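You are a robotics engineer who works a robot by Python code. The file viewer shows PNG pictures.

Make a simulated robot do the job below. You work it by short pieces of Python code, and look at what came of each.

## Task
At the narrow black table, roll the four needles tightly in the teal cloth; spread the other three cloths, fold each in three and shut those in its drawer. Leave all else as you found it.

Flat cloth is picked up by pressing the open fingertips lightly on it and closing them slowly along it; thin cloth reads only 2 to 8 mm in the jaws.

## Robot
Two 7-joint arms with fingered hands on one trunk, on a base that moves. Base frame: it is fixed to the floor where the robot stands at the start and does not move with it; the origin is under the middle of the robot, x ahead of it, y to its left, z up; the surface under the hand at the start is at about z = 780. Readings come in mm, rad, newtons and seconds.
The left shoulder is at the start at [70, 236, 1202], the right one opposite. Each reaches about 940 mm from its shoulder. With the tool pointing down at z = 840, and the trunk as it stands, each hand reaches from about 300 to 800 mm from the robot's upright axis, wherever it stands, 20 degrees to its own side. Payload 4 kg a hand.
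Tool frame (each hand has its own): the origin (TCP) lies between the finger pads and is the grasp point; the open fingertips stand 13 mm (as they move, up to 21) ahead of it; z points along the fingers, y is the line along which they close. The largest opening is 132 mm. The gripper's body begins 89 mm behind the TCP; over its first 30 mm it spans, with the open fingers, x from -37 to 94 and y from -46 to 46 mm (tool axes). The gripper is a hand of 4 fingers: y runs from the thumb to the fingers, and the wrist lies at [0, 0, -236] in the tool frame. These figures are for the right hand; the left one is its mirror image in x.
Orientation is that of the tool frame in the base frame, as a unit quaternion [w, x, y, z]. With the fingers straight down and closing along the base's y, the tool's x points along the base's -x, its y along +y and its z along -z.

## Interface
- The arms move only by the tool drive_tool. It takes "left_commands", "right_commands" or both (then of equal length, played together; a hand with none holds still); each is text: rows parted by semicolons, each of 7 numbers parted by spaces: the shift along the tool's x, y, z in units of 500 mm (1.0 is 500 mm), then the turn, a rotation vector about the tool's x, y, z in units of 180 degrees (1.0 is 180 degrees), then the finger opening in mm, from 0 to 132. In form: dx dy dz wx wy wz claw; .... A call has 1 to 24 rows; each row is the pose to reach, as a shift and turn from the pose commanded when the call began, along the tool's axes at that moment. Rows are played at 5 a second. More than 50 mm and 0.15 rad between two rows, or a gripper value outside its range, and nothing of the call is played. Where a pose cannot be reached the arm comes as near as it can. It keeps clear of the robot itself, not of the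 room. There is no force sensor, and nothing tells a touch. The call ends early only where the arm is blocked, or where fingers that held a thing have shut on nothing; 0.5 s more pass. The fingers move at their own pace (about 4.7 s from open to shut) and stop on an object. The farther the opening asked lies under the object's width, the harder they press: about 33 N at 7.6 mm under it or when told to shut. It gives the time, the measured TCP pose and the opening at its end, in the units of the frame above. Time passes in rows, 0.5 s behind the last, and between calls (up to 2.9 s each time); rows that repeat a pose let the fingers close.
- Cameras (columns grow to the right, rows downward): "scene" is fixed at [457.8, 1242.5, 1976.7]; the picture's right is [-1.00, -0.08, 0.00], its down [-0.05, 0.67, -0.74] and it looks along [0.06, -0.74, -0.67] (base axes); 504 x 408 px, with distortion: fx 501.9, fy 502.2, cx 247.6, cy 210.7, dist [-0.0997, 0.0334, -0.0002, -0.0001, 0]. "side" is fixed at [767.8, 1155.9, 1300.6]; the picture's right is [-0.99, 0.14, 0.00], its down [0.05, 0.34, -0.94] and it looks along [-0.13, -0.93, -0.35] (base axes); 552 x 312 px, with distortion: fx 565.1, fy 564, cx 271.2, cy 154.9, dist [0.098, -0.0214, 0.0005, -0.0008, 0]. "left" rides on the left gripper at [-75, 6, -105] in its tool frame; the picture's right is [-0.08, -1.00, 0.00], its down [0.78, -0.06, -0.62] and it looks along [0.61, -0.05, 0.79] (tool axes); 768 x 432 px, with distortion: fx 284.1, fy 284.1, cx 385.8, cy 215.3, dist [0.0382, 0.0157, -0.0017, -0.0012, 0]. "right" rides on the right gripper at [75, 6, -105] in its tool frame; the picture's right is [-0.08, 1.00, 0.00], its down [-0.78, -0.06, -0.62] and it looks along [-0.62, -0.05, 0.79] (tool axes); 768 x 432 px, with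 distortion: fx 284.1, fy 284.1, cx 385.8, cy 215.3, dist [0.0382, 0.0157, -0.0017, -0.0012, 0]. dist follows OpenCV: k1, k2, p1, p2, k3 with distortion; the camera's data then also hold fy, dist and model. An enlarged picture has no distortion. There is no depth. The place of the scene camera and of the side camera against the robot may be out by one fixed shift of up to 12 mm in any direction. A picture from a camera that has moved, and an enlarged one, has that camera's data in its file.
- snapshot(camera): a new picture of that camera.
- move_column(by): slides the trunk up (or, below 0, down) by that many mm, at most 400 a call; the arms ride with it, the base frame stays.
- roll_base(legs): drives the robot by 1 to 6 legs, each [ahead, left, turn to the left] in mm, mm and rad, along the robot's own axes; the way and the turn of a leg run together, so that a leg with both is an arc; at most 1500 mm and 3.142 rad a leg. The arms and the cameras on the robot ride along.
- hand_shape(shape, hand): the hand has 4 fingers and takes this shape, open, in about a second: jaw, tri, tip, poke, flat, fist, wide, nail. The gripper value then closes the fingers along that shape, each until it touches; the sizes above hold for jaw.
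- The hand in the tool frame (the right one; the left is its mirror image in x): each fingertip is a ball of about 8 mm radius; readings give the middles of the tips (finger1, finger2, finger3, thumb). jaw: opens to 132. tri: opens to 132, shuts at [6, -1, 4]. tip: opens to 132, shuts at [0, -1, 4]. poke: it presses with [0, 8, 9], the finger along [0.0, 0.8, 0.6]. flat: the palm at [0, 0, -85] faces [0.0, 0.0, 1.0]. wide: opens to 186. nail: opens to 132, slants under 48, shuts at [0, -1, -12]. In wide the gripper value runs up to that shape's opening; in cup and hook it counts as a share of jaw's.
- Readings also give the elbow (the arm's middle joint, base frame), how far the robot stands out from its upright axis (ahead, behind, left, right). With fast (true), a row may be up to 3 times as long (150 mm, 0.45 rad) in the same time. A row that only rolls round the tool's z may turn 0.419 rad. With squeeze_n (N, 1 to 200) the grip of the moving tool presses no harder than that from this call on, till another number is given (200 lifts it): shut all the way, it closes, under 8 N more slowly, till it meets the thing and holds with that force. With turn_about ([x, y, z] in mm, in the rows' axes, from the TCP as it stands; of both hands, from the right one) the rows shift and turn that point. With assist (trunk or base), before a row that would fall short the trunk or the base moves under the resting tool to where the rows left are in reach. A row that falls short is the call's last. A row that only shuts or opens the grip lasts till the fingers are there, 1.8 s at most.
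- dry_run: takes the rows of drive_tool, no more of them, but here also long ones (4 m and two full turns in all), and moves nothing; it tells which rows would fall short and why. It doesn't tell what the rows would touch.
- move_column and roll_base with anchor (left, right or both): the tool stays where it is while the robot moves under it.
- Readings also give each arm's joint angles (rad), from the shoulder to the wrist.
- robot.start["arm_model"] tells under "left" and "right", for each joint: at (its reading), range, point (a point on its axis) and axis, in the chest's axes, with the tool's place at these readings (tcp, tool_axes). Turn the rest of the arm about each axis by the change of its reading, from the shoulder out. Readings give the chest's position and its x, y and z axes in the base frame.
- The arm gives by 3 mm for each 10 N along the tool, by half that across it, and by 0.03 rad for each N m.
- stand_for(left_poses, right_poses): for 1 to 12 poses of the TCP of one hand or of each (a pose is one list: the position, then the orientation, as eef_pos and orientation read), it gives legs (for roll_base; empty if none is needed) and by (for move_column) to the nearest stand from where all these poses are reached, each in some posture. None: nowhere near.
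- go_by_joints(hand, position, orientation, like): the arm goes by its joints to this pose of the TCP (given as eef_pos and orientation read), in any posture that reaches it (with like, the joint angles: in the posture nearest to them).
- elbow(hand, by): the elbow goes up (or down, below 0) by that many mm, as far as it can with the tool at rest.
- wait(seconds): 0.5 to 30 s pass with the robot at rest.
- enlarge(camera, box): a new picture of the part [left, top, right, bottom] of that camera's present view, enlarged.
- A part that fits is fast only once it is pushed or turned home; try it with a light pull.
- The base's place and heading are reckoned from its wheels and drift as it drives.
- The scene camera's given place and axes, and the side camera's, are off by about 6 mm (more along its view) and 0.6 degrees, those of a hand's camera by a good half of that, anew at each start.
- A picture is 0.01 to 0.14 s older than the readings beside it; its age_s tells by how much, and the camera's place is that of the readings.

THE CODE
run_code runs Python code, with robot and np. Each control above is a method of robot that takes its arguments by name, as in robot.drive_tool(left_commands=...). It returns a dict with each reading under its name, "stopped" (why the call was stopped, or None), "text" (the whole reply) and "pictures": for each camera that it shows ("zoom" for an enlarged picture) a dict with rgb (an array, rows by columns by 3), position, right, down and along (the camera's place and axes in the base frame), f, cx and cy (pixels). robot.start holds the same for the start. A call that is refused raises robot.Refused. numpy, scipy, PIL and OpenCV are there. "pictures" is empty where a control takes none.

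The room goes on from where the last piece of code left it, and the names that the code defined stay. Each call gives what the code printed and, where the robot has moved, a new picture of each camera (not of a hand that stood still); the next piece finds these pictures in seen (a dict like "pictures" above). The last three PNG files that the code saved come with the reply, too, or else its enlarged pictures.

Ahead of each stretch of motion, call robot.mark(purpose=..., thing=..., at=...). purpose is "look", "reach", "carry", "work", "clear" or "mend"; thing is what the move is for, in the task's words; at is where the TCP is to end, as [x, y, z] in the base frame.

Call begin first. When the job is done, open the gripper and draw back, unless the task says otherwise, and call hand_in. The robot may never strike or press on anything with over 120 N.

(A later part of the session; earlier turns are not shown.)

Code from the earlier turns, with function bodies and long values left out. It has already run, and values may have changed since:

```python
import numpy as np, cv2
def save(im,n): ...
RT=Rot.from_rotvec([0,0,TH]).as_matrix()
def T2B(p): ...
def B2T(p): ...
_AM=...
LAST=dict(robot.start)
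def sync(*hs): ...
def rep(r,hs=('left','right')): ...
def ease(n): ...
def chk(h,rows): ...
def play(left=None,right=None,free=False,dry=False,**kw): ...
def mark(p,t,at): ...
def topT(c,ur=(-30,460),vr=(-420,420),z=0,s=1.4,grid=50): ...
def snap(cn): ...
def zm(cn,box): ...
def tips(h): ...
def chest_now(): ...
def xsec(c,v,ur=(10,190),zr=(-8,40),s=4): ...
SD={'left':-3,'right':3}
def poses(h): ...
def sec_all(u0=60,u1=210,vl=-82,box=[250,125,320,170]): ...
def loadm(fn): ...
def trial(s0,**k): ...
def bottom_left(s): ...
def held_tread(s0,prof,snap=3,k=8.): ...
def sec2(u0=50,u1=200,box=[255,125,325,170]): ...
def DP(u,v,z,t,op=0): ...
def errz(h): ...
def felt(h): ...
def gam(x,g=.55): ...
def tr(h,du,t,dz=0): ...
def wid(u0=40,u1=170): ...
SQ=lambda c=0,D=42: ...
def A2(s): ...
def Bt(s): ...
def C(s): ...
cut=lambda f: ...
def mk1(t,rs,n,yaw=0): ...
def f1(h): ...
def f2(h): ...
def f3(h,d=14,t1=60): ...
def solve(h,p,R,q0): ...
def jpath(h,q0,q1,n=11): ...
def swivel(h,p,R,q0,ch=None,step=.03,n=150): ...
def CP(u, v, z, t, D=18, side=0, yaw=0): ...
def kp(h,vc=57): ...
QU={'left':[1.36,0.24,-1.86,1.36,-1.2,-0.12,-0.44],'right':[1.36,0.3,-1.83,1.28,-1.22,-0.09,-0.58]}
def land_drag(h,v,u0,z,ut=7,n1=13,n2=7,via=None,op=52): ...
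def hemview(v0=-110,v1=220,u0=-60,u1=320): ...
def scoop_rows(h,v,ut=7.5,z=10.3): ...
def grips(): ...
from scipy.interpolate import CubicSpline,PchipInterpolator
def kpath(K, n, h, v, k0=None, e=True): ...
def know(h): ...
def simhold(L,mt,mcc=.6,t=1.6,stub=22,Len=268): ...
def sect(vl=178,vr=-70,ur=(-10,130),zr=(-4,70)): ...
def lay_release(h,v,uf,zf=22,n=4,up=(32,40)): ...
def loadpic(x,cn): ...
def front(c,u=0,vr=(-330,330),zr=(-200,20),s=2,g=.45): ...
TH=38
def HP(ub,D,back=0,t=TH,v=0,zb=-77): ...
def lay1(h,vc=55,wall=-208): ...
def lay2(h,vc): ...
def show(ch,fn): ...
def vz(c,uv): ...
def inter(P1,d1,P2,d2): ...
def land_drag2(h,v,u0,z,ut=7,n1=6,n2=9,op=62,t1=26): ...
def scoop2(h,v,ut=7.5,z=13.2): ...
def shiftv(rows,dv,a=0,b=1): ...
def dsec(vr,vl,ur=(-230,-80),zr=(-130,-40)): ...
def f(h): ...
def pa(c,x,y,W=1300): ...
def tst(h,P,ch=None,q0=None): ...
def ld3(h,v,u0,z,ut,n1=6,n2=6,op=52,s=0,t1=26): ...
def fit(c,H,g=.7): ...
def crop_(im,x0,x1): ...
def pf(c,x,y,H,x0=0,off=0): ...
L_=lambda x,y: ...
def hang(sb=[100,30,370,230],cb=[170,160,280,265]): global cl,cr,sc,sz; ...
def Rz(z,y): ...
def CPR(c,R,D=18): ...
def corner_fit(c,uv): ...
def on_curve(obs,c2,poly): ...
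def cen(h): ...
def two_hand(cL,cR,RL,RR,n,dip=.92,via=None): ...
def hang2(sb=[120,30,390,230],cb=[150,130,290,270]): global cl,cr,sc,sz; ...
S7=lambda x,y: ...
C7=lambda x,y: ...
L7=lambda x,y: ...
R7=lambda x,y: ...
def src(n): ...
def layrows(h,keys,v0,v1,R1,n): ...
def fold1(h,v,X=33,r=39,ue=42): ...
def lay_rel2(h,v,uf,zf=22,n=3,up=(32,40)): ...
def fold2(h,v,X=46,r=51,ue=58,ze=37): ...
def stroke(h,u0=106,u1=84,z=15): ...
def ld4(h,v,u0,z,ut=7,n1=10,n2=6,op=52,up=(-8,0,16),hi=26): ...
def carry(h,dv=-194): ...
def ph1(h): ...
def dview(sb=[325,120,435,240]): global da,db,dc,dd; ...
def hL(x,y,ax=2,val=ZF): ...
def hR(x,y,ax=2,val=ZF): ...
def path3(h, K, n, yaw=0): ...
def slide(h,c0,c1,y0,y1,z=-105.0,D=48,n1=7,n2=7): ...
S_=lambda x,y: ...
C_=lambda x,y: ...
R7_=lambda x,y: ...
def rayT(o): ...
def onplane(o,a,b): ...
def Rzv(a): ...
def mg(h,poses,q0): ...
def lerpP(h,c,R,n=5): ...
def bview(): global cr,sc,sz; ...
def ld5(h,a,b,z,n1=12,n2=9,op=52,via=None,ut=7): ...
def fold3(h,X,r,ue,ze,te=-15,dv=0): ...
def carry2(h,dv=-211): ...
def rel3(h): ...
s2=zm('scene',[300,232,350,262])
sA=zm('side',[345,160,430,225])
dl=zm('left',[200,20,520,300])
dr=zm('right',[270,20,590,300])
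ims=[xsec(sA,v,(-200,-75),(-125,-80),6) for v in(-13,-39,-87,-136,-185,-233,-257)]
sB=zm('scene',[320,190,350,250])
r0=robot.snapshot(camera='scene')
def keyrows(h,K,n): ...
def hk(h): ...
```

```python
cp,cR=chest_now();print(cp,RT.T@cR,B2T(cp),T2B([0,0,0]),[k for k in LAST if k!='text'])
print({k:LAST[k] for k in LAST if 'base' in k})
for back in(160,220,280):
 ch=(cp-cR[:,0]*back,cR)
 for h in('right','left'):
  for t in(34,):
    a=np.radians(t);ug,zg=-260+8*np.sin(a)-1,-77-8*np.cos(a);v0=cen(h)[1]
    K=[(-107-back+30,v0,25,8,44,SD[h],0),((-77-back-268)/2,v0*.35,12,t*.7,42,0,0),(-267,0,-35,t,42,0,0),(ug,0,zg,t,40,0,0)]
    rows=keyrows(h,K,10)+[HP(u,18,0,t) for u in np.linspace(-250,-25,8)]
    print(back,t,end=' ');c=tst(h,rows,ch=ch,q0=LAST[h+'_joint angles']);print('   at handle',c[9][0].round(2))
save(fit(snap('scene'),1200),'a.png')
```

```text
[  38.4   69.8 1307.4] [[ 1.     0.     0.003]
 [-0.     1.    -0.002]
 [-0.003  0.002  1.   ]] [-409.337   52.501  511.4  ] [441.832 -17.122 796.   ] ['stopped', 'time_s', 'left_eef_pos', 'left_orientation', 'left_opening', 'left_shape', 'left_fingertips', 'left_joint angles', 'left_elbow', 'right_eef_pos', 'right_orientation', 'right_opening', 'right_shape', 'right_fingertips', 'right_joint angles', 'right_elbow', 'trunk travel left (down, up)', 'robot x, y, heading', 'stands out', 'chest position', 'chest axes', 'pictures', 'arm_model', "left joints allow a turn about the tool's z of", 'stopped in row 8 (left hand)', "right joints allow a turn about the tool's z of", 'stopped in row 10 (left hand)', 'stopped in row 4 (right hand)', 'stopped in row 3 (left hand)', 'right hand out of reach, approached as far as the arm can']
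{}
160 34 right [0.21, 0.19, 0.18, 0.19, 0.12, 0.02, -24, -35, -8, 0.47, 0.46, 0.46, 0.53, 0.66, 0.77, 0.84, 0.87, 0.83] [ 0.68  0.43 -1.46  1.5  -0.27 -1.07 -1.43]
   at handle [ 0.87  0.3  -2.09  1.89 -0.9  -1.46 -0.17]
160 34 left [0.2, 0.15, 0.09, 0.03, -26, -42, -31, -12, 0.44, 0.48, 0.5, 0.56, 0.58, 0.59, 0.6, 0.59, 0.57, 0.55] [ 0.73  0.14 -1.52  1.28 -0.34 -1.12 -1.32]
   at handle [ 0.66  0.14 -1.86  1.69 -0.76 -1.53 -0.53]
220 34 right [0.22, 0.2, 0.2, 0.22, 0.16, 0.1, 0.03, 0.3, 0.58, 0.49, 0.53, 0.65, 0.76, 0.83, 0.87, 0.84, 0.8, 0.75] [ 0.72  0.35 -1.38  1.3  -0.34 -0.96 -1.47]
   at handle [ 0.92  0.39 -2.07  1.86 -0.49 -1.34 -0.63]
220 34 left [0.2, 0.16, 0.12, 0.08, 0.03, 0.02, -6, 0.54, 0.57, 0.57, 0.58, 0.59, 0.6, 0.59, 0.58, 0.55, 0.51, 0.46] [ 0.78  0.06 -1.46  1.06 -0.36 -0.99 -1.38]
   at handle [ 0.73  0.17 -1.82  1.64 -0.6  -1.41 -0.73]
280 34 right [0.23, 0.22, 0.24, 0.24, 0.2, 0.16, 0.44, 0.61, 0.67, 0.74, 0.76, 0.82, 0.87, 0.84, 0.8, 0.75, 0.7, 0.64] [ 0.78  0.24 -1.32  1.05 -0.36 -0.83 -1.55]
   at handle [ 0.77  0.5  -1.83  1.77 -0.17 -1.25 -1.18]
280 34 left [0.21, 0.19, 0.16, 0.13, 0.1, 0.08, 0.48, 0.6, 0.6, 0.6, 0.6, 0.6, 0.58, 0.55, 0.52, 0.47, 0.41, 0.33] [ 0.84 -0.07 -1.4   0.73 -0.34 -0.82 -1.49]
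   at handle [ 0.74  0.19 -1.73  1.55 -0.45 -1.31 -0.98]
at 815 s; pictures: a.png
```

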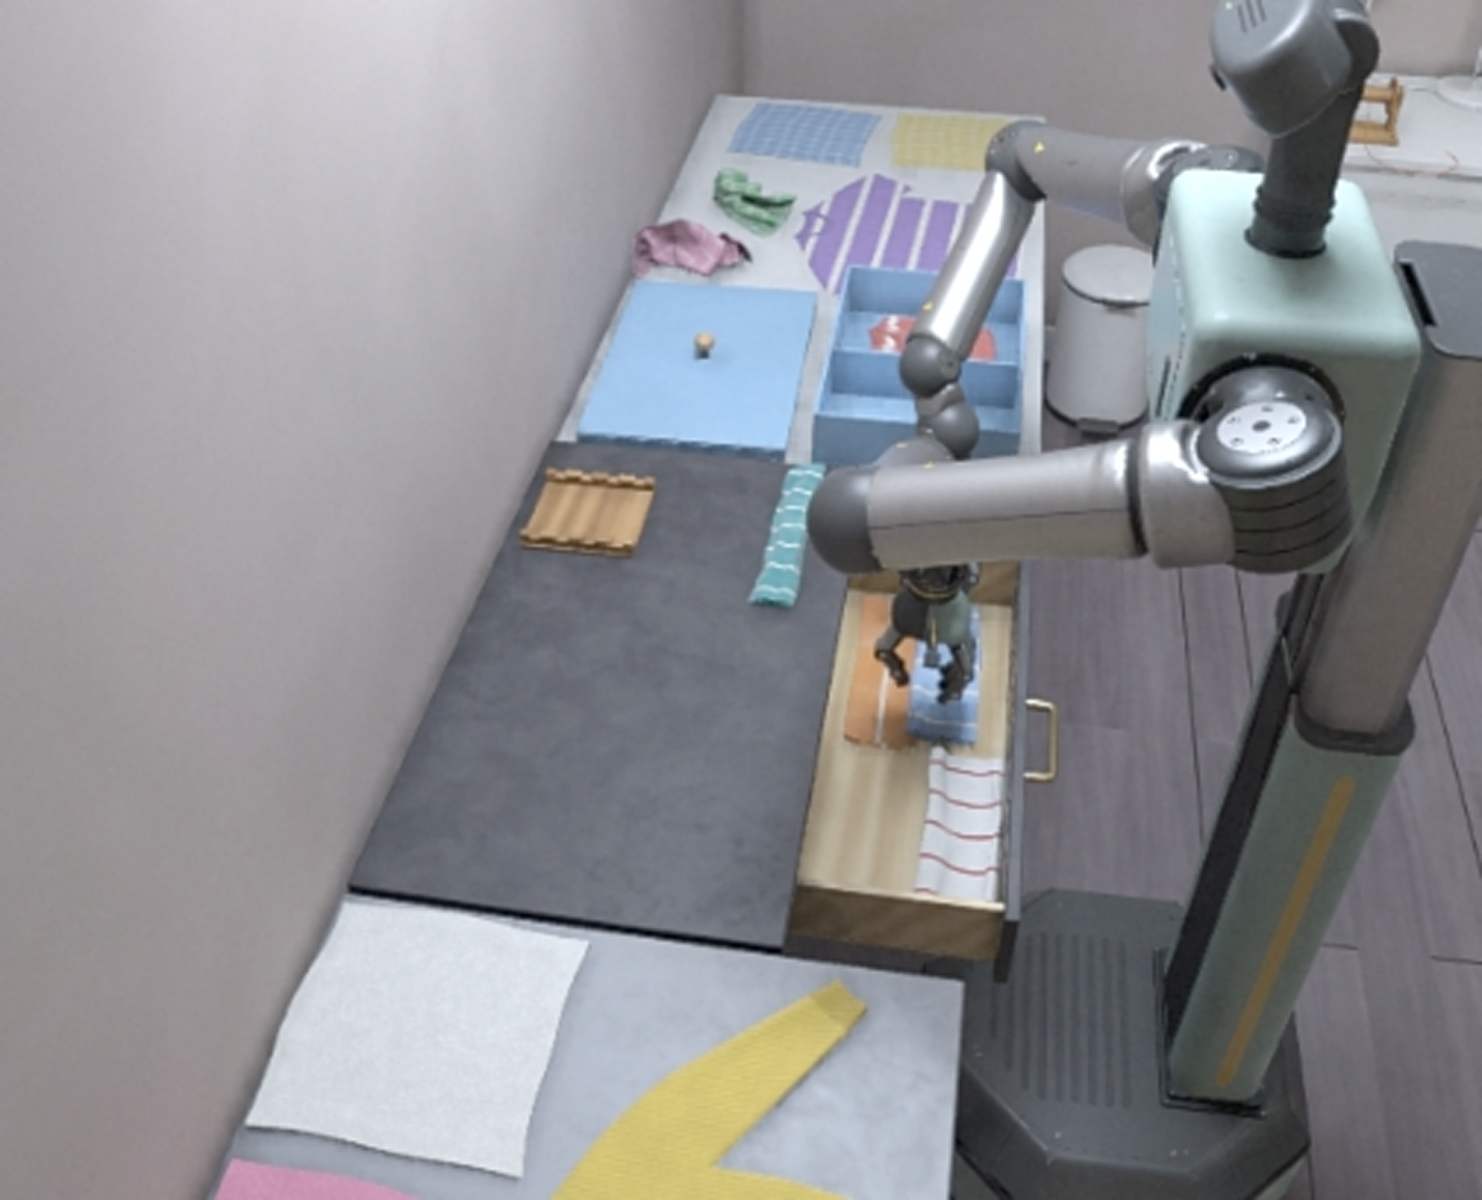

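```python
print(LAST['robot x, y, heading'],LAST['trunk travel left (down, up)'])
rl=keyrows('left',[hk('left'),(-103,-22,8,1,56,-3,0),(-85,100,42,6,66,-2,0),(-70,235,55,10,74,0,0)],13)
rr=keyrows('right',[hk('right'),(-103,-205,4,1,48,3,0),(-78,-125,27,9,44,1.5,0),(-55,-30,25,16,42,0,0)],13)
tst('left',rl,q0=LAST['left_joint angles']);c=tst('right',rr,q0=LAST['right_joint angles'])
play(left=rl,right=rr,dry=True)
back=240;ch=(cp-cR[:,0]*back,cR);t=35;a=np.radians(t);ug,zg=-260+8*np.sin(a)-1,-77-8*np.cos(a)
rows=keyrows('right',[(-55-back,-30,25,16,42,0,0),(-278,-6,-25,30,42,0,0),(-266,0,-62,t,41,0,0),(ug,0,zg,t,40,0,0)],9)+[HP(u,18,0,t) for u in np.linspace(-250,-25,8)]
tst('right',rows,ch=ch,q0=c[-1][0]);
```

```text
[31.9, 73.6, -0.083] [-792.0, 148.0]
left [0.26, 0.25, 0.26, 0.27, 0.28, 0.28, 0.29, 0.28, 0.27, 0.23, 0.2, 0.18, 0.17] [ 1.43  0.73 -2.02  2.34 -1.23 -0.62 -0.01]
right [0.41, 0.36, 0.32, 0.28, 0.25, 0.23, 0.22, 0.23, 0.24, 0.23, 0.23, 0.22, 0.22] [ 1.41  0.31 -2.1   2.17 -1.24 -0.72  0.29]
{'left': array([34.913,  0.023]), 'right': array([26.77 ,  0.043])} 13
every row is in reach
left fingertips at the last pose, as now bent (base frame): [[371.0, 247.0, 847.0], [369.0, 224.0, 847.0], [367.0, 201.0, 846.0], [417.0, 220.0, 856.0]]
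right fingertips at the last pose, as now bent (base frame): [[364.0, -65.0, 817.0], [366.0, -42.0, 817.0], [367.0, -19.0, 817.0], [413.0, -46.0, 831.0]]
right [0.21, 0.19, 0.16, 0.12, 0.36, 0.57, 0.56, 0.53, 0.52, 0.57, 0.73, 0.8, 0.86, 0.85, 0.82, 0.77, 0.72] [ 0.73  0.32 -1.36  1.24 -0.3  -0.92 -1.53]
at 815 s; pictures: scene, side
```

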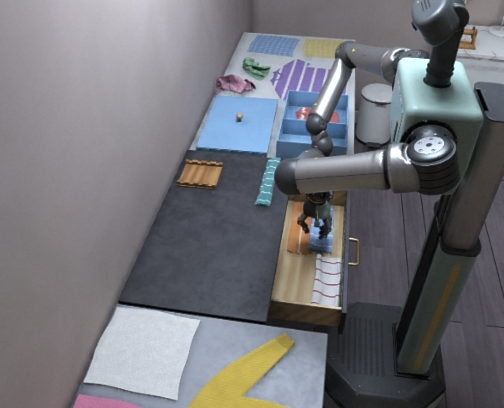

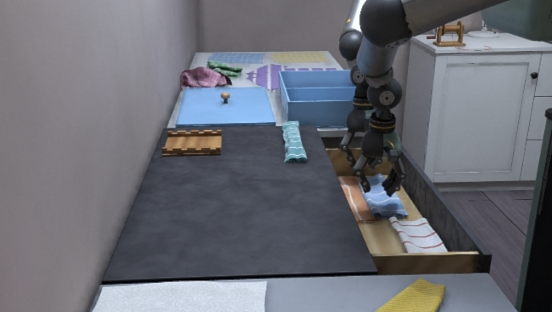

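```python
mark('clear','blue cloth',rr[-1][0])
r=play(left=rl,right=rr)
sc=zm('scene',[265,180,365,320]);sz=zm('side',[325,145,475,270])
save(np.hstack([fit(sc,900),fit(sz,900)]),'a.png')
cl=snap('left');cr=snap('right')
save(np.vstack([fit(cl,600),fit(cr,600)]),'b.png')
```

```text
left t=818.6 [-71.7 234.6  59.3] {'tilt': 9.7, 'side': -0.2, 'yaw': 179.8} open 55.1 err [ 0.1 -0.4  0. ] q [ 1.52  0.68 -2.14  2.33 -1.13 -0.6  -0.01]
right t=818.6 [-56.6 -31.2  29.5] {'tilt': 16.1, 'side': -0.1, 'yaw': -180.0} open 25.4 err [ 0.6 -1.2  0.4] q [ 1.37  0.34 -2.06  2.16 -1.28 -0.73  0.25]
at 819 s; pictures: scene, right, left, side, b.png
```

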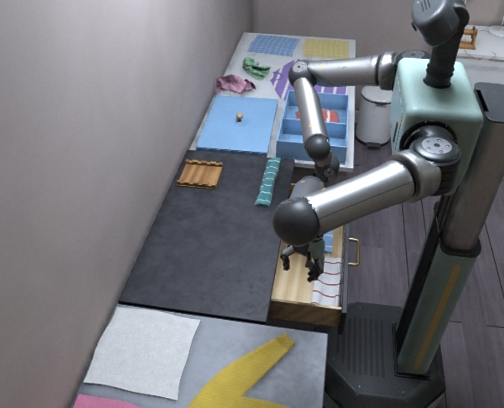

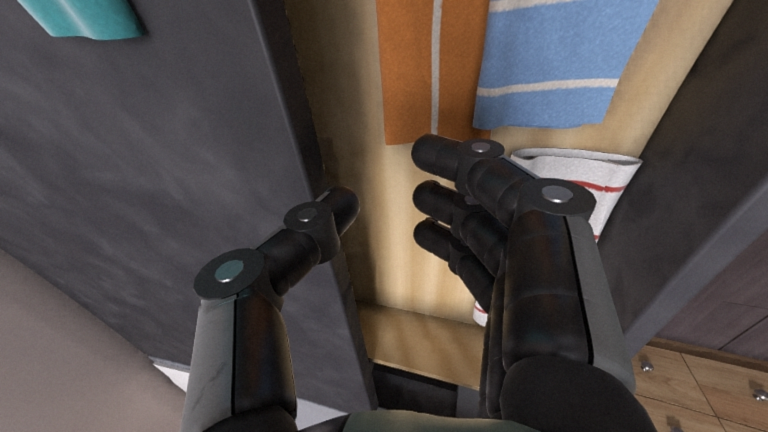

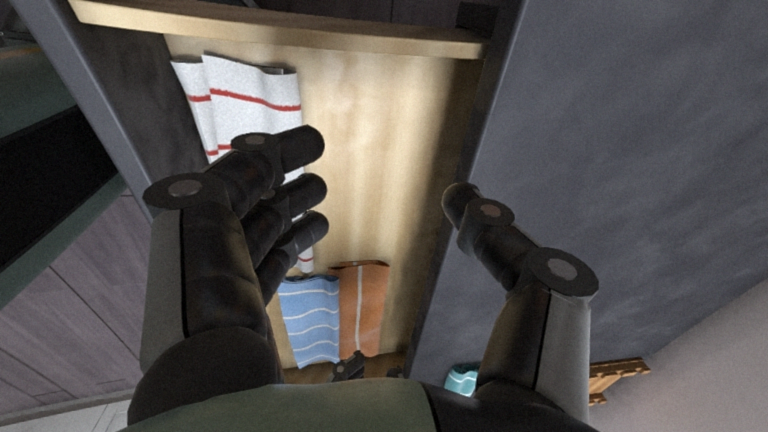

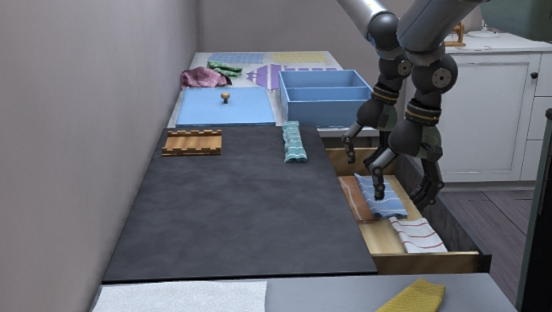

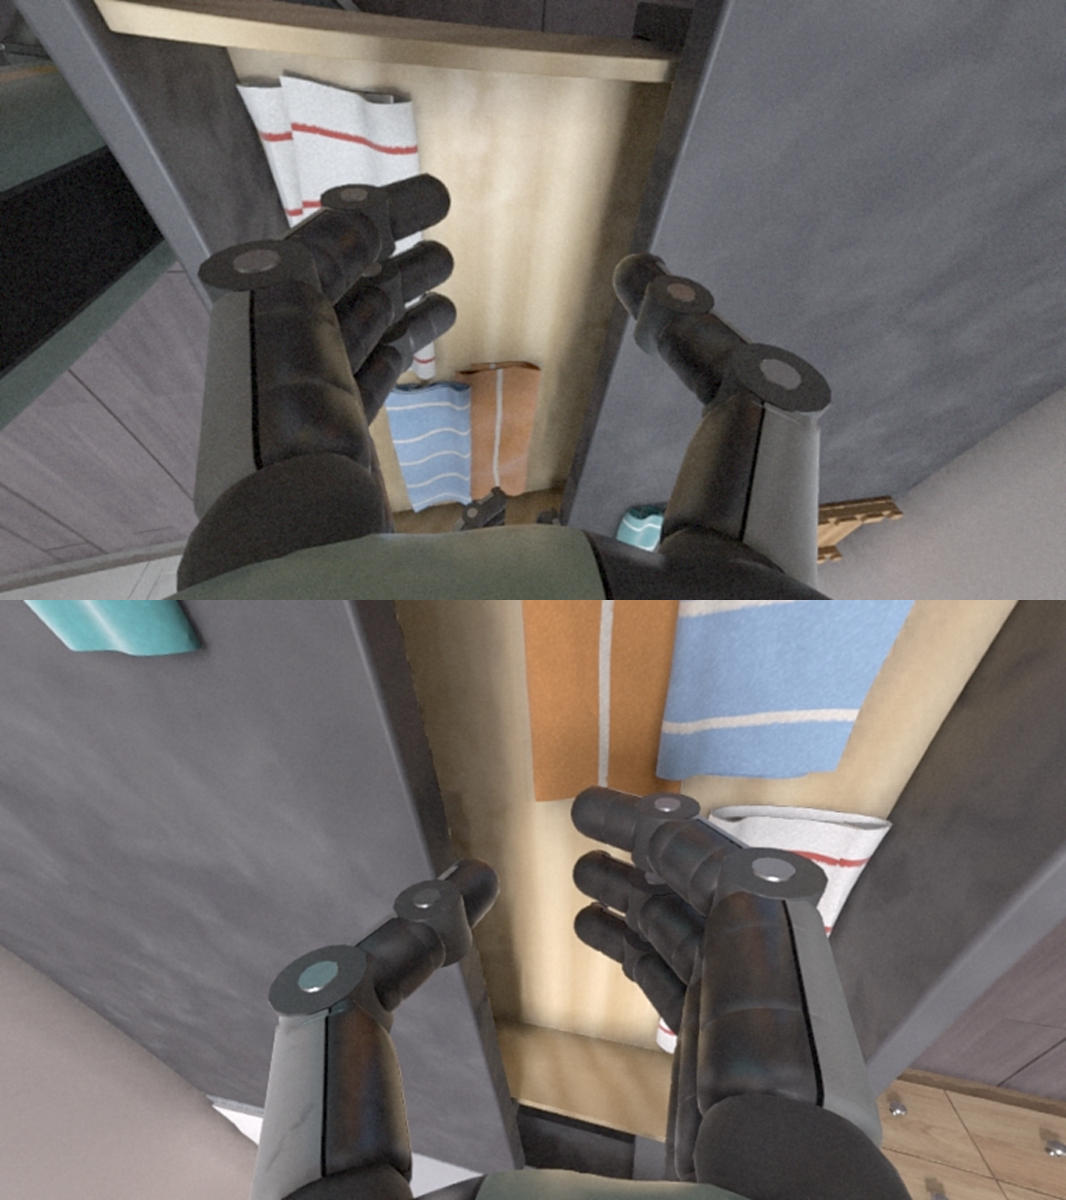

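```python
w1=zm('left',[160,35,320,125]);w2=zm('right',[500,125,660,215]);b1=zm('left',[265,250,405,375]);t1=zm('left',[430,350,510,410]);t2=zm('side',[268,112,322,172]);d1=zm('side',[330,165,460,260])
save(np.vstack([np.hstack([fit(w1,500),fit(w2,500)])]),'a.png')
save(np.hstack([fit(b1,800),fit(d1,800)])[:,:1990],'b.png')
save(np.hstack([fit(t1,700),fit(t2,700)]),'c.png')
```

```text
at 819 s; pictures: a.png, b.png
```

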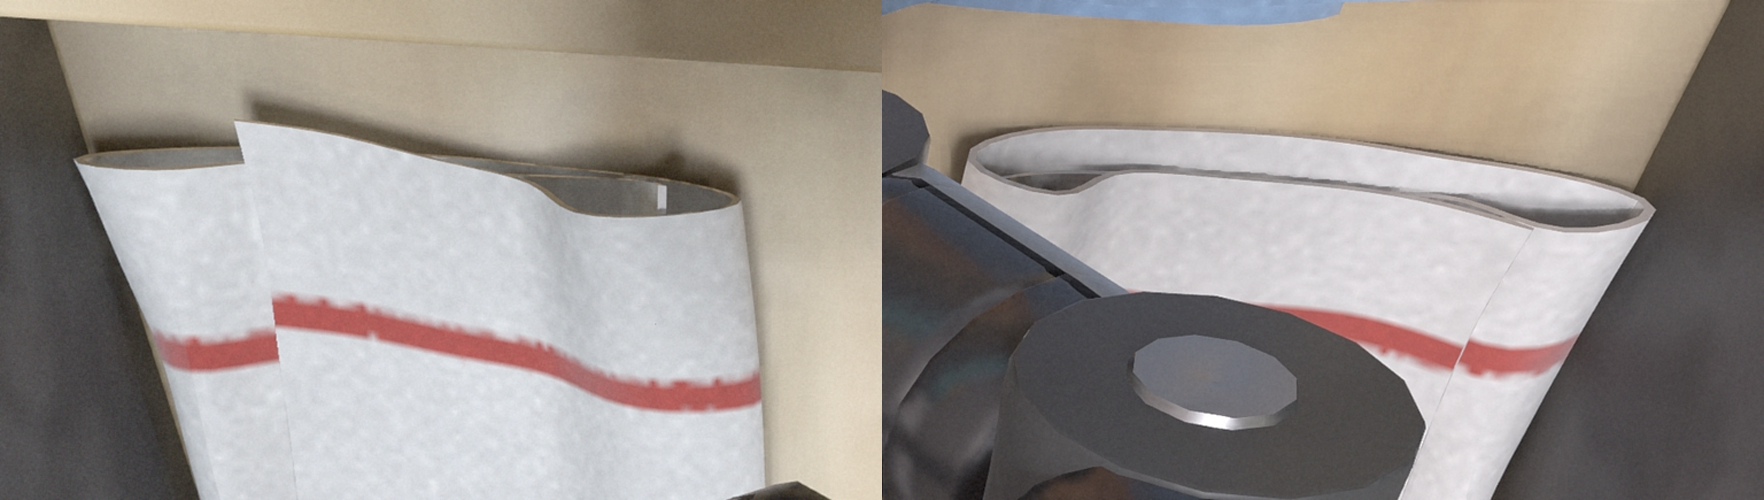

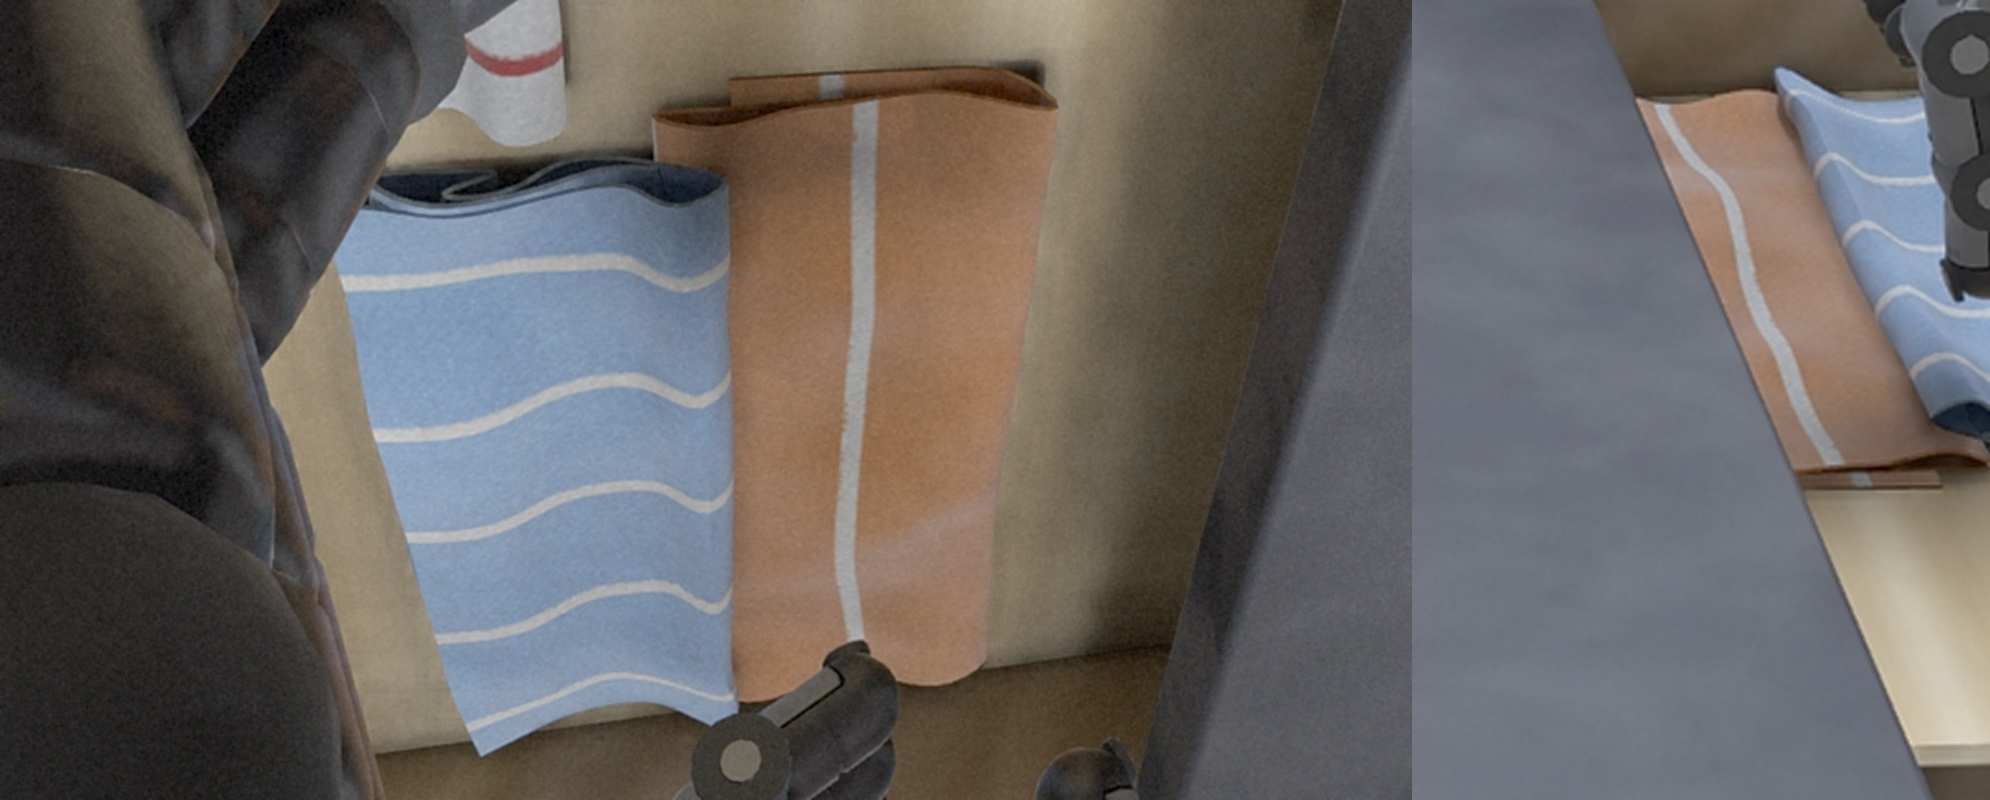

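```python
t3=zm('scene',[245,150,290,212])
save(np.hstack([fit(t2,800),fit(t3,800)]),'c.png');save(fit(t1,700),'a.png')
```

```text
at 819 s; pictures: a.png
```

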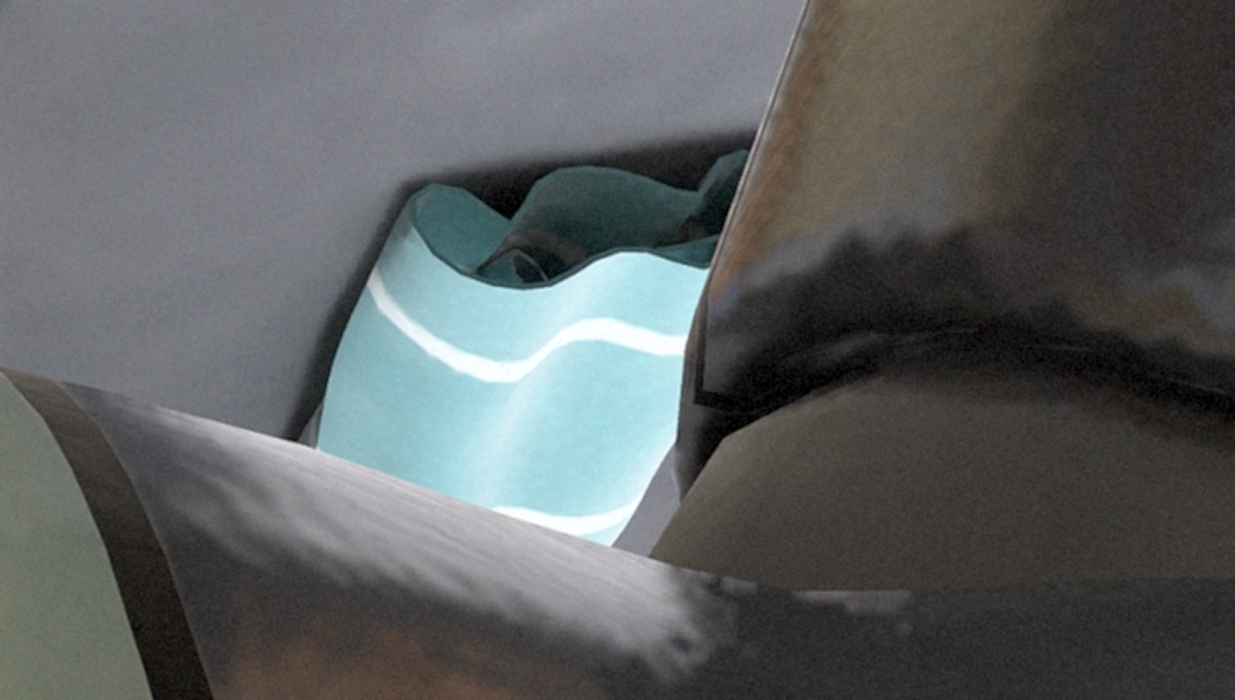

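```python
save(np.hstack([fit(t2,800),fit(t3,800)]),'b.png')
```

```text
at 819 s; pictures: none, as the robot has not moved
```

```python
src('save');import os
im=np.hstack([fit(t2,700),fit(t3,700)]);print(im.shape);save(im,'roll_chk.png');print(os.path.abspath('roll_chk.png'),os.path.exists('roll_chk.png'))
```

```text
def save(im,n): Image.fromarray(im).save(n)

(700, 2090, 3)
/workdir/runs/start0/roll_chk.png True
at 819 s; pictures: none, as the robot has not moved
```

```python
save(np.hstack([fit(t2,620),fit(t3,620)]),'b.png')
```

```text
at 819 s; pictures: b.png
```

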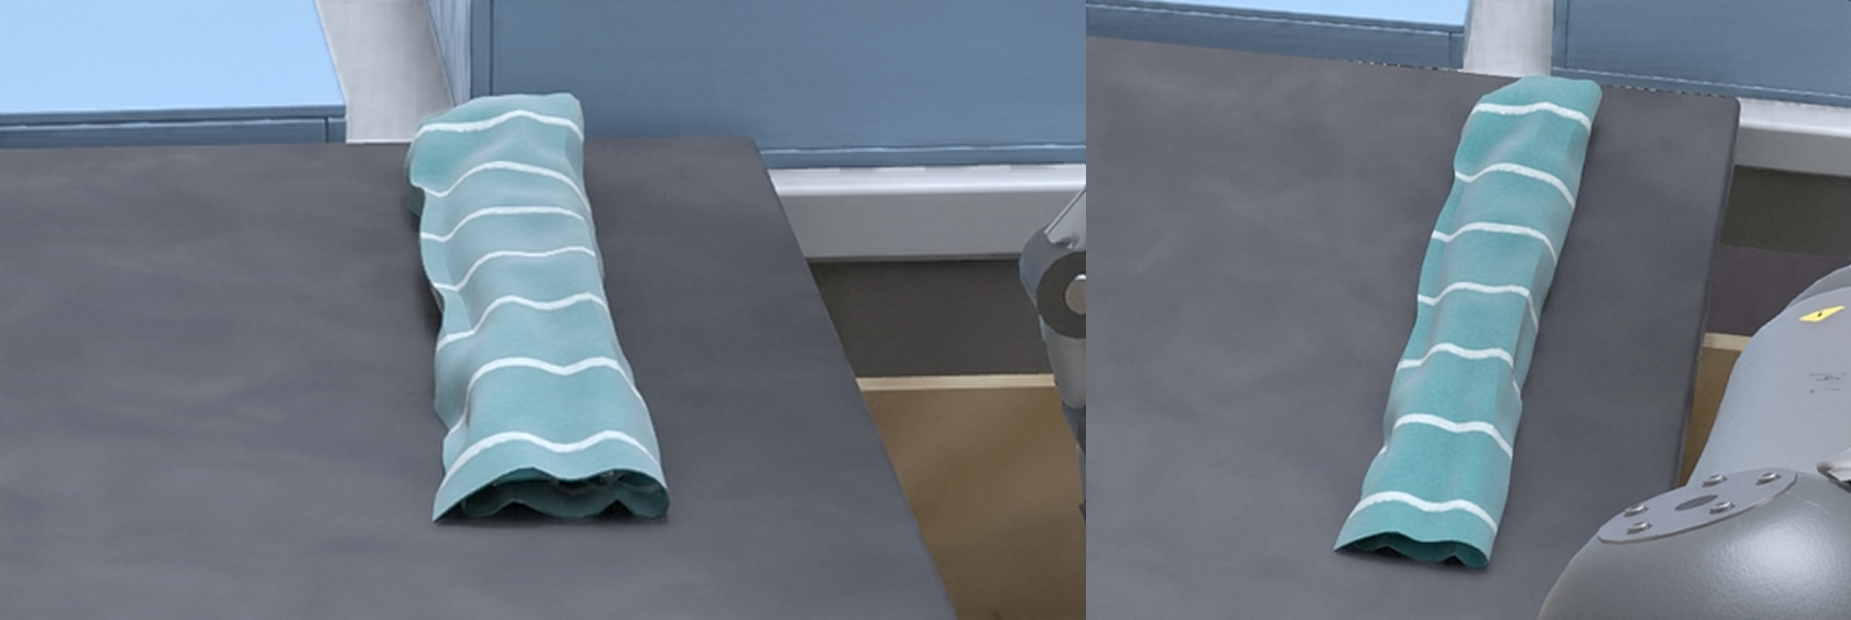

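```python
mark('reach','drawer',[-295,-30,25])
r=robot.roll_base(legs=[[-240,0,0]]);rep(r);sync()
print(LAST['robot x, y, heading'],cen('right'),cen('left'),tips('right'))
cr=zm('right',[150,0,650,300]);sc=zm('scene',[320,205,400,285]);sz=zm('side',[420,130,552,270])
save(fit(cr,700),'a.png');save(np.hstack([crop_(fit(sc,600),.2,.8),crop_(fit(sz,600),.1,.9)]),'b.png')
```

```text
left t=820.2 [-312.7  233.1   60.2] {'tilt': 10.2, 'side': -0.2, 'yaw': 179.7} open 55.1 err [-240.9   -1.9    0.9] q [ 1.52  0.68 -2.14  2.33 -1.13 -0.6  -0.01]
right t=820.2 [-297.4  -32.4   30.5] {'tilt': 16.3, 'side': -0.1, 'yaw': 179.9} open 25.4 err [-240.2   -2.4    1.4] q [ 1.37  0.35 -2.06  2.15 -1.27 -0.73  0.24]
[-203.6, 93.2, -0.085] [-295.224  -32.375   26.461] [-310.874  233.072   55.947] [[-316.474  -55.628   20.212]
 [-315.955  -32.73    19.68 ]
 [-316.63    -9.229   19.317]
 [-275.513  -32.216   33.882]]
at 820 s; pictures: scene, right, left, side, a.png, b.png
```

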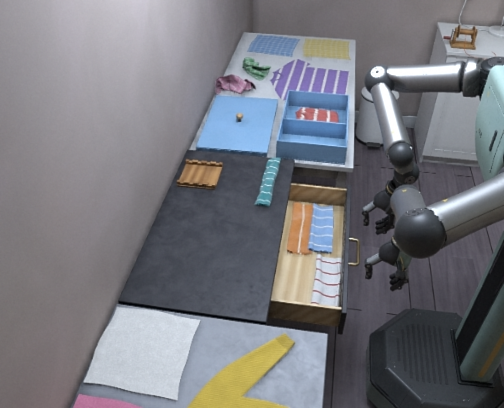

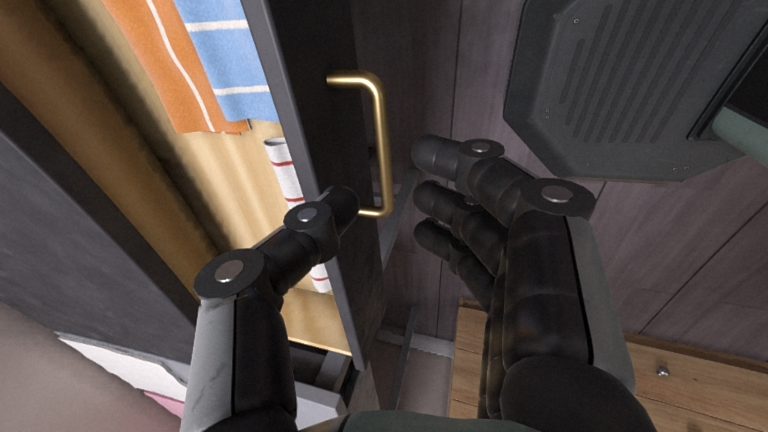

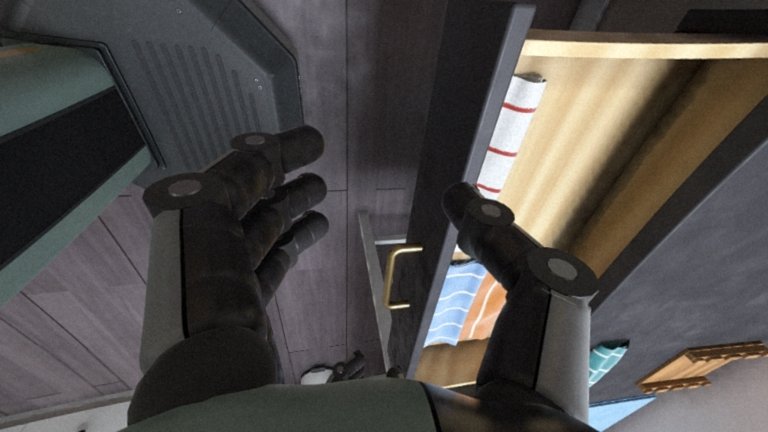

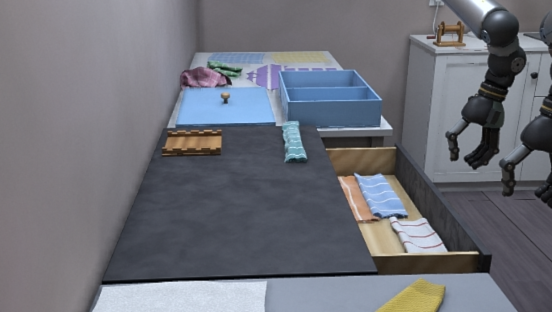

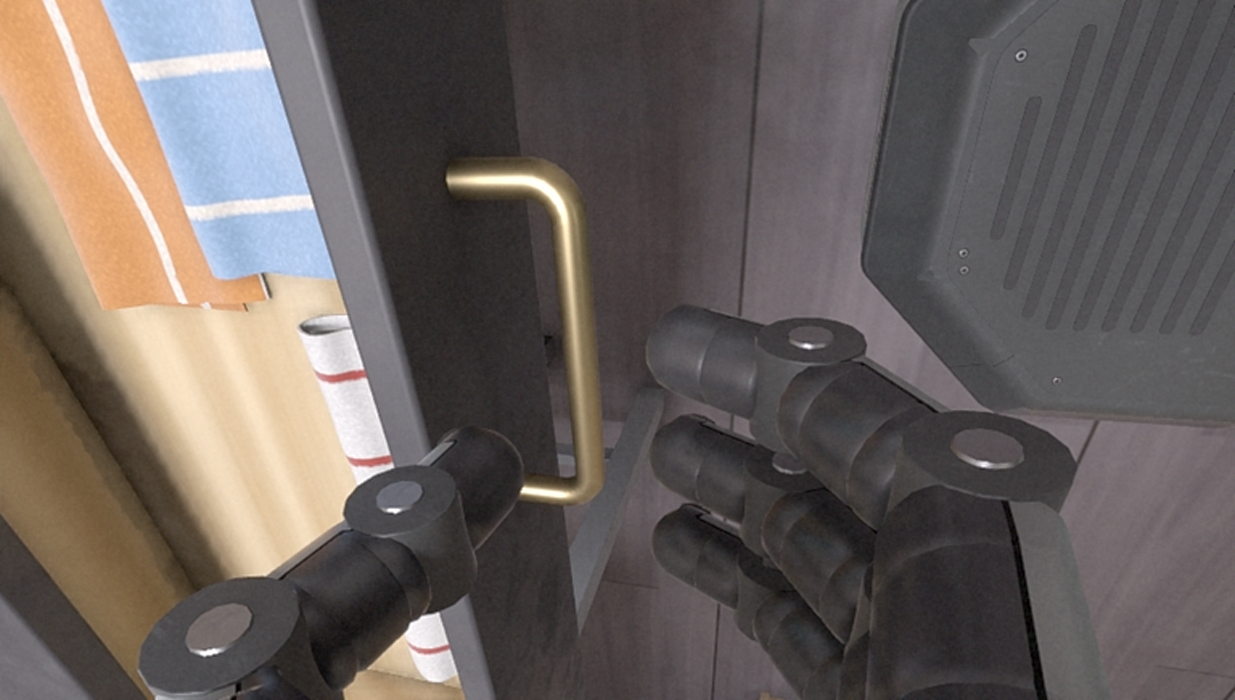

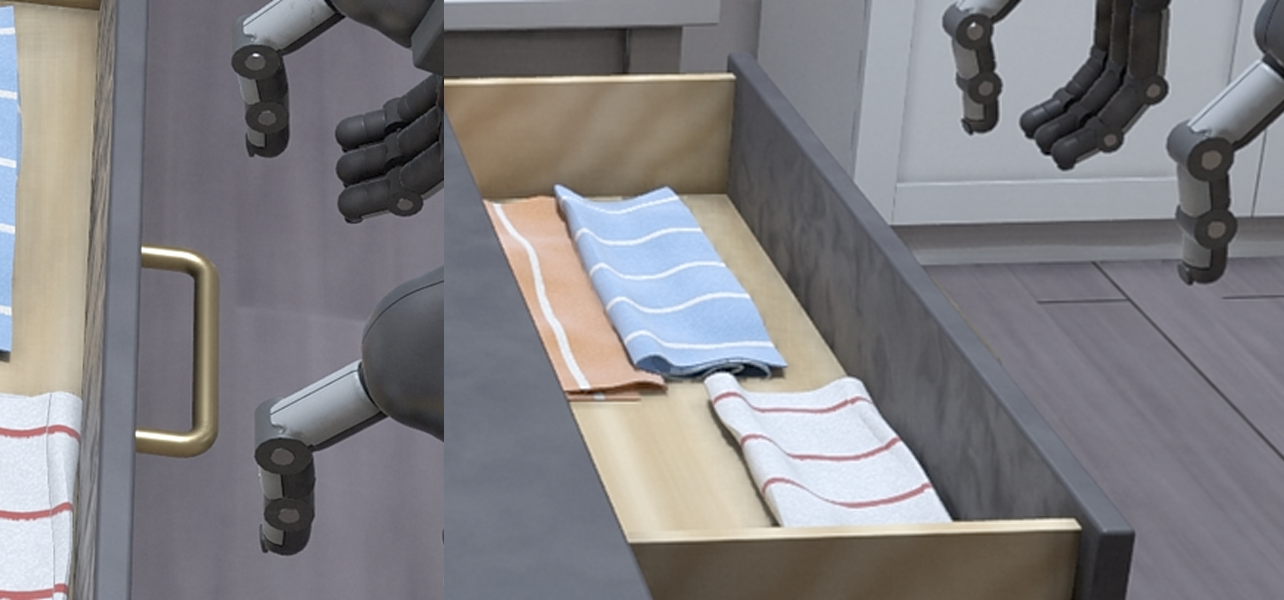

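```python
cl=zm('left',[350,220,460,330])
save(np.hstack([topT(cr,(-300,-190),(-90,90),-77,4,20),topT(cl,(-300,-190),(-90,90),-77,4,20)]),'a.png')
save(topT(sc,(-300,-190),(-90,90),-77,4,20),'b.png')
```

```text
at 820 s; pictures: a.png, b.png
```

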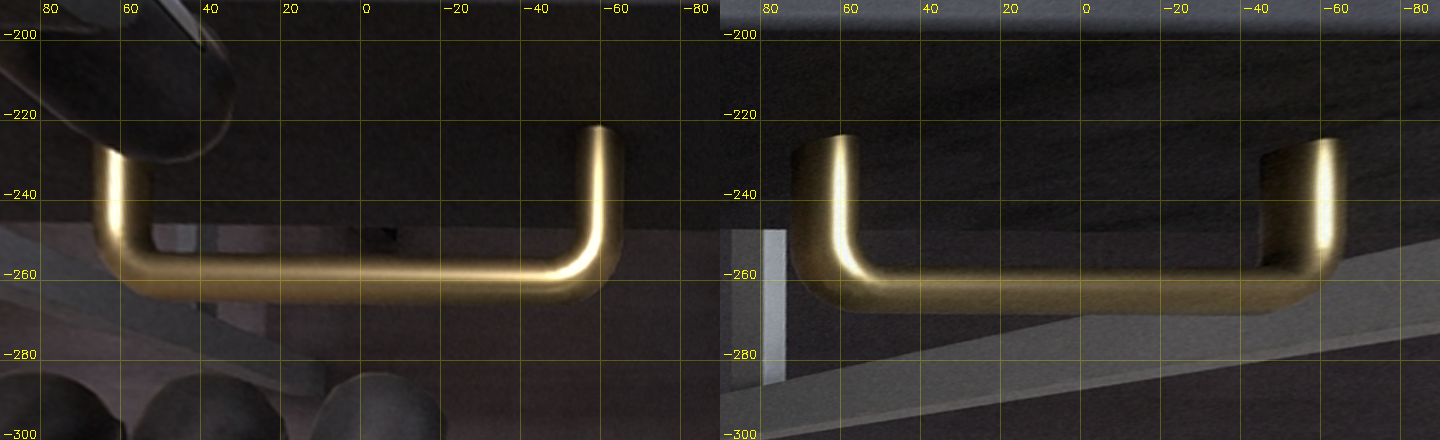

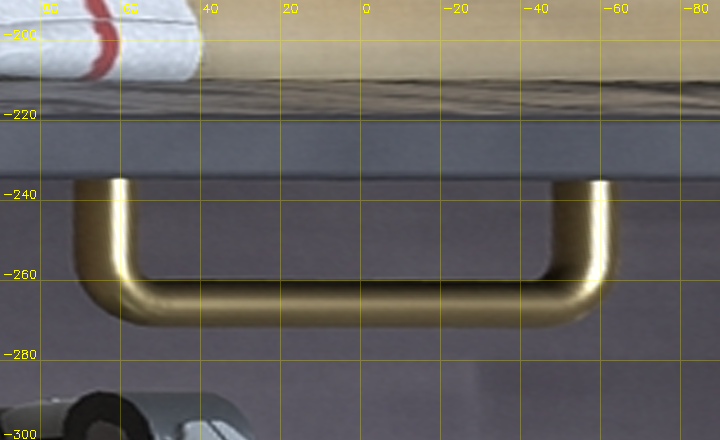

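```python
t=35;a=np.radians(t);UB=-260.5;ug,zg=UB+8*np.sin(a)-1,-77-8*np.cos(a)
c=cen('right')
rows=keyrows('right',[(*c,16.3,42,0,0),(-280,-8,-25,29,42,0,0),(-267,0,-62,t,41,0,0),(ug,0,zg,t,40,0,0)],9)
rows=[(p,R,24) for p,R,g in rows]+[HP(UB,18,0,t)]
tst('right',rows,q0=LAST['right_joint angles']);print(chk('right',rows))
mark('reach','drawer',rows[-1][0])
r=play(right=rows,squeeze_n=30)
print(tips('right'))
save(fit(zm('right',[230,60,560,330]),700),'a.png')
```

```text
right [0.21, 0.2, 0.18, 0.14, 0.45, 0.57, 0.56, 0.53, 0.53, 0.55] [ 0.83  0.47 -2.01  1.84 -0.04 -1.31 -1.14]
[16.917  0.056]
right t=824.5 [-253.3   -0.2  -84.6] {'tilt': 35.0, 'side': -0.3, 'yaw': -179.9} open 0.0 err [ 7.  -0.2 -4.2] q [ 1.17  0.12 -2.34  1.77 -0.86 -1.15  0.05]
[[-254.453  -24.031  -88.83 ]
 [-252.883   -0.44   -90.776]
 [-252.166   23.665  -89.415]
 [-247.638   -0.208  -81.36 ]]
at 824 s; pictures: scene, right, left, side, a.png
```

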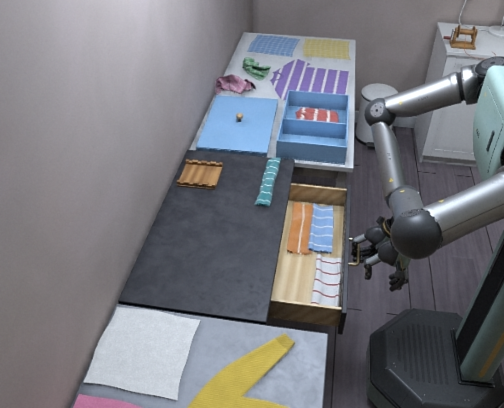

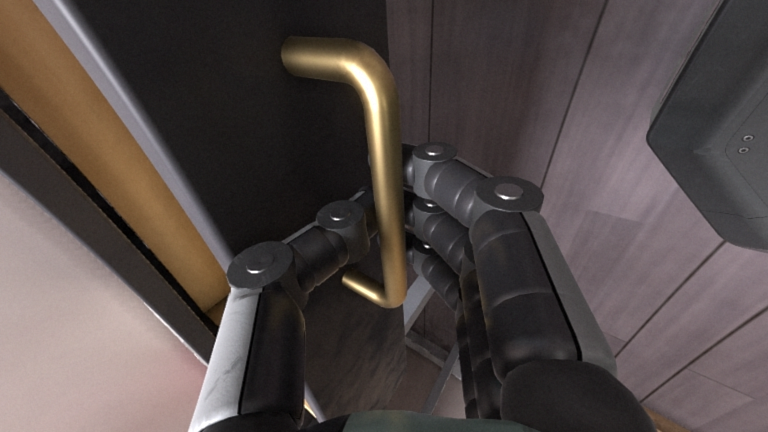

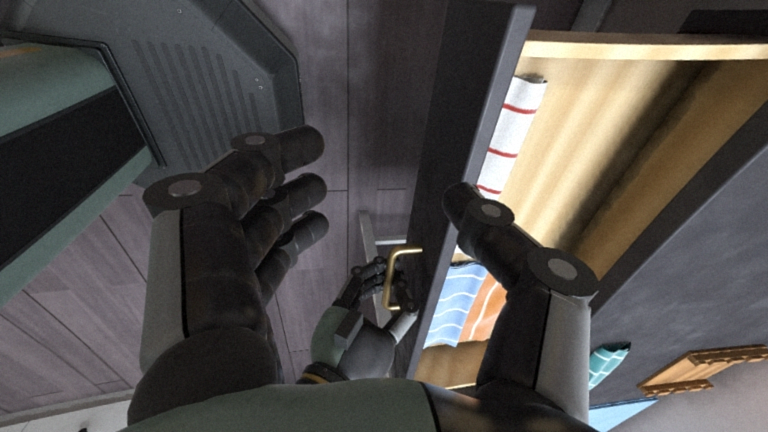

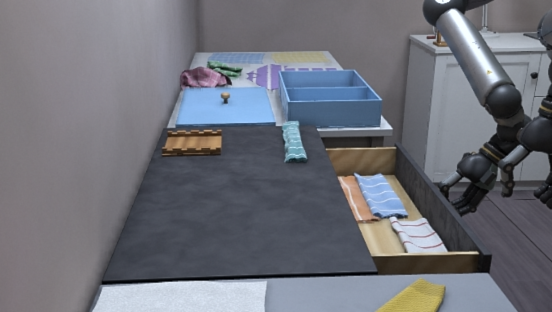

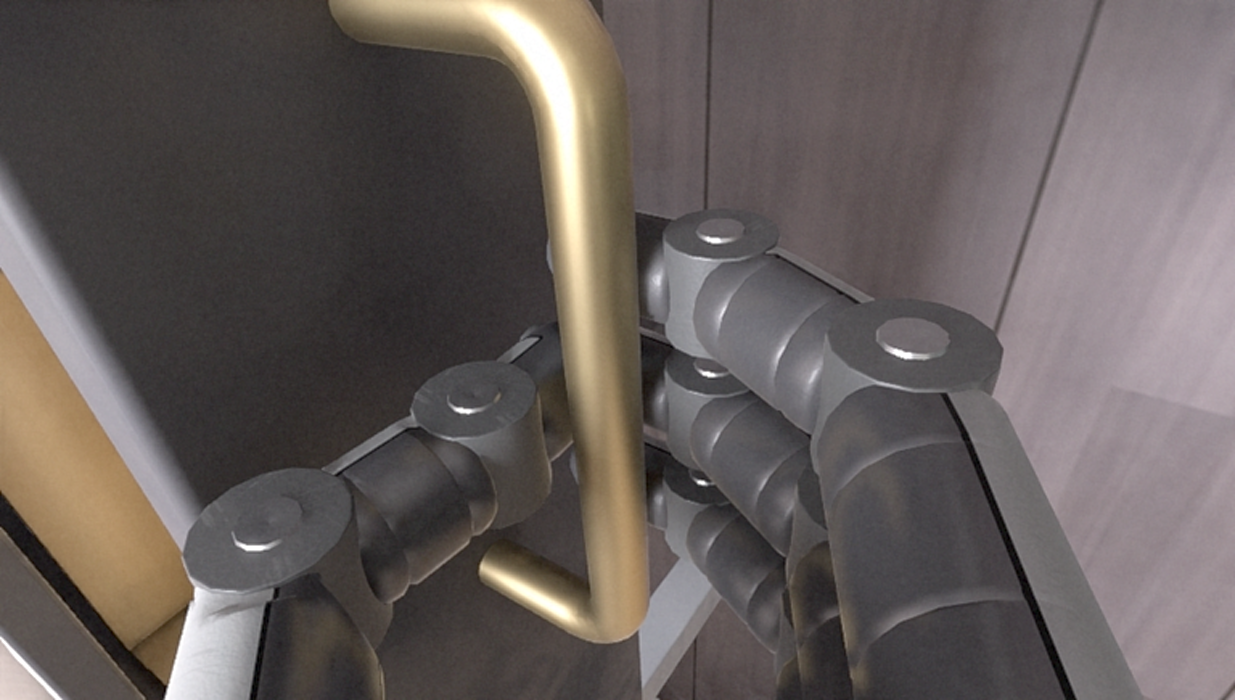

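```python
n=18;s=np.arange(1,n+1)/n;e=3*s**2-2*s**3
e=.15*s+.85*e
rows=[HP(UB+(-22-UB)*x,18,0,35+7*x) for x in e]
tst('right',rows,q0=LAST['right_joint angles']);print(chk('right',rows))
mark('work','drawer',rows[-1][0])
r=play(right=rows)
print(tips('right'))
cr=zm('right',[130,0,560,330]);sc=zm('scene',[255,160,335,330]);sz=zm('side',[300,120,440,290])
save(fit(cr,700),'a.png');save(np.hstack([crop_(fit(sc,800),.3,.7),crop_(fit(sz,800),.2,.8)]),'b.png')
```

```text
right [0.45, 0.5, 0.55, 0.62, 0.71, 0.78, 0.81, 0.84, 0.87, 0.86, 0.85, 0.83, 0.81, 0.79, 0.77, 0.76, 0.75, 0.74] [ 0.71  0.34 -1.48  1.27 -0.01 -0.93 -1.65]
[18.844  0.01 ]
right t=828.5 [-26.7  -1.2 -88.6] {'tilt': 42.2, 'side': 0.2, 'yaw': -179.4} open 0.0 err [-5.3 -1.2 -8.3] q [ 1.17  0.16 -2.23  1.22 -0.35 -0.79 -0.65]
[[ -24.759  -24.245  -88.251]
 [ -29.03    -1.323 -101.087]
 [ -23.367   21.863  -89.14 ]
 [ -29.577   -0.684  -89.168]]
at 829 s; pictures: scene, right, side, a.png, b.png
```

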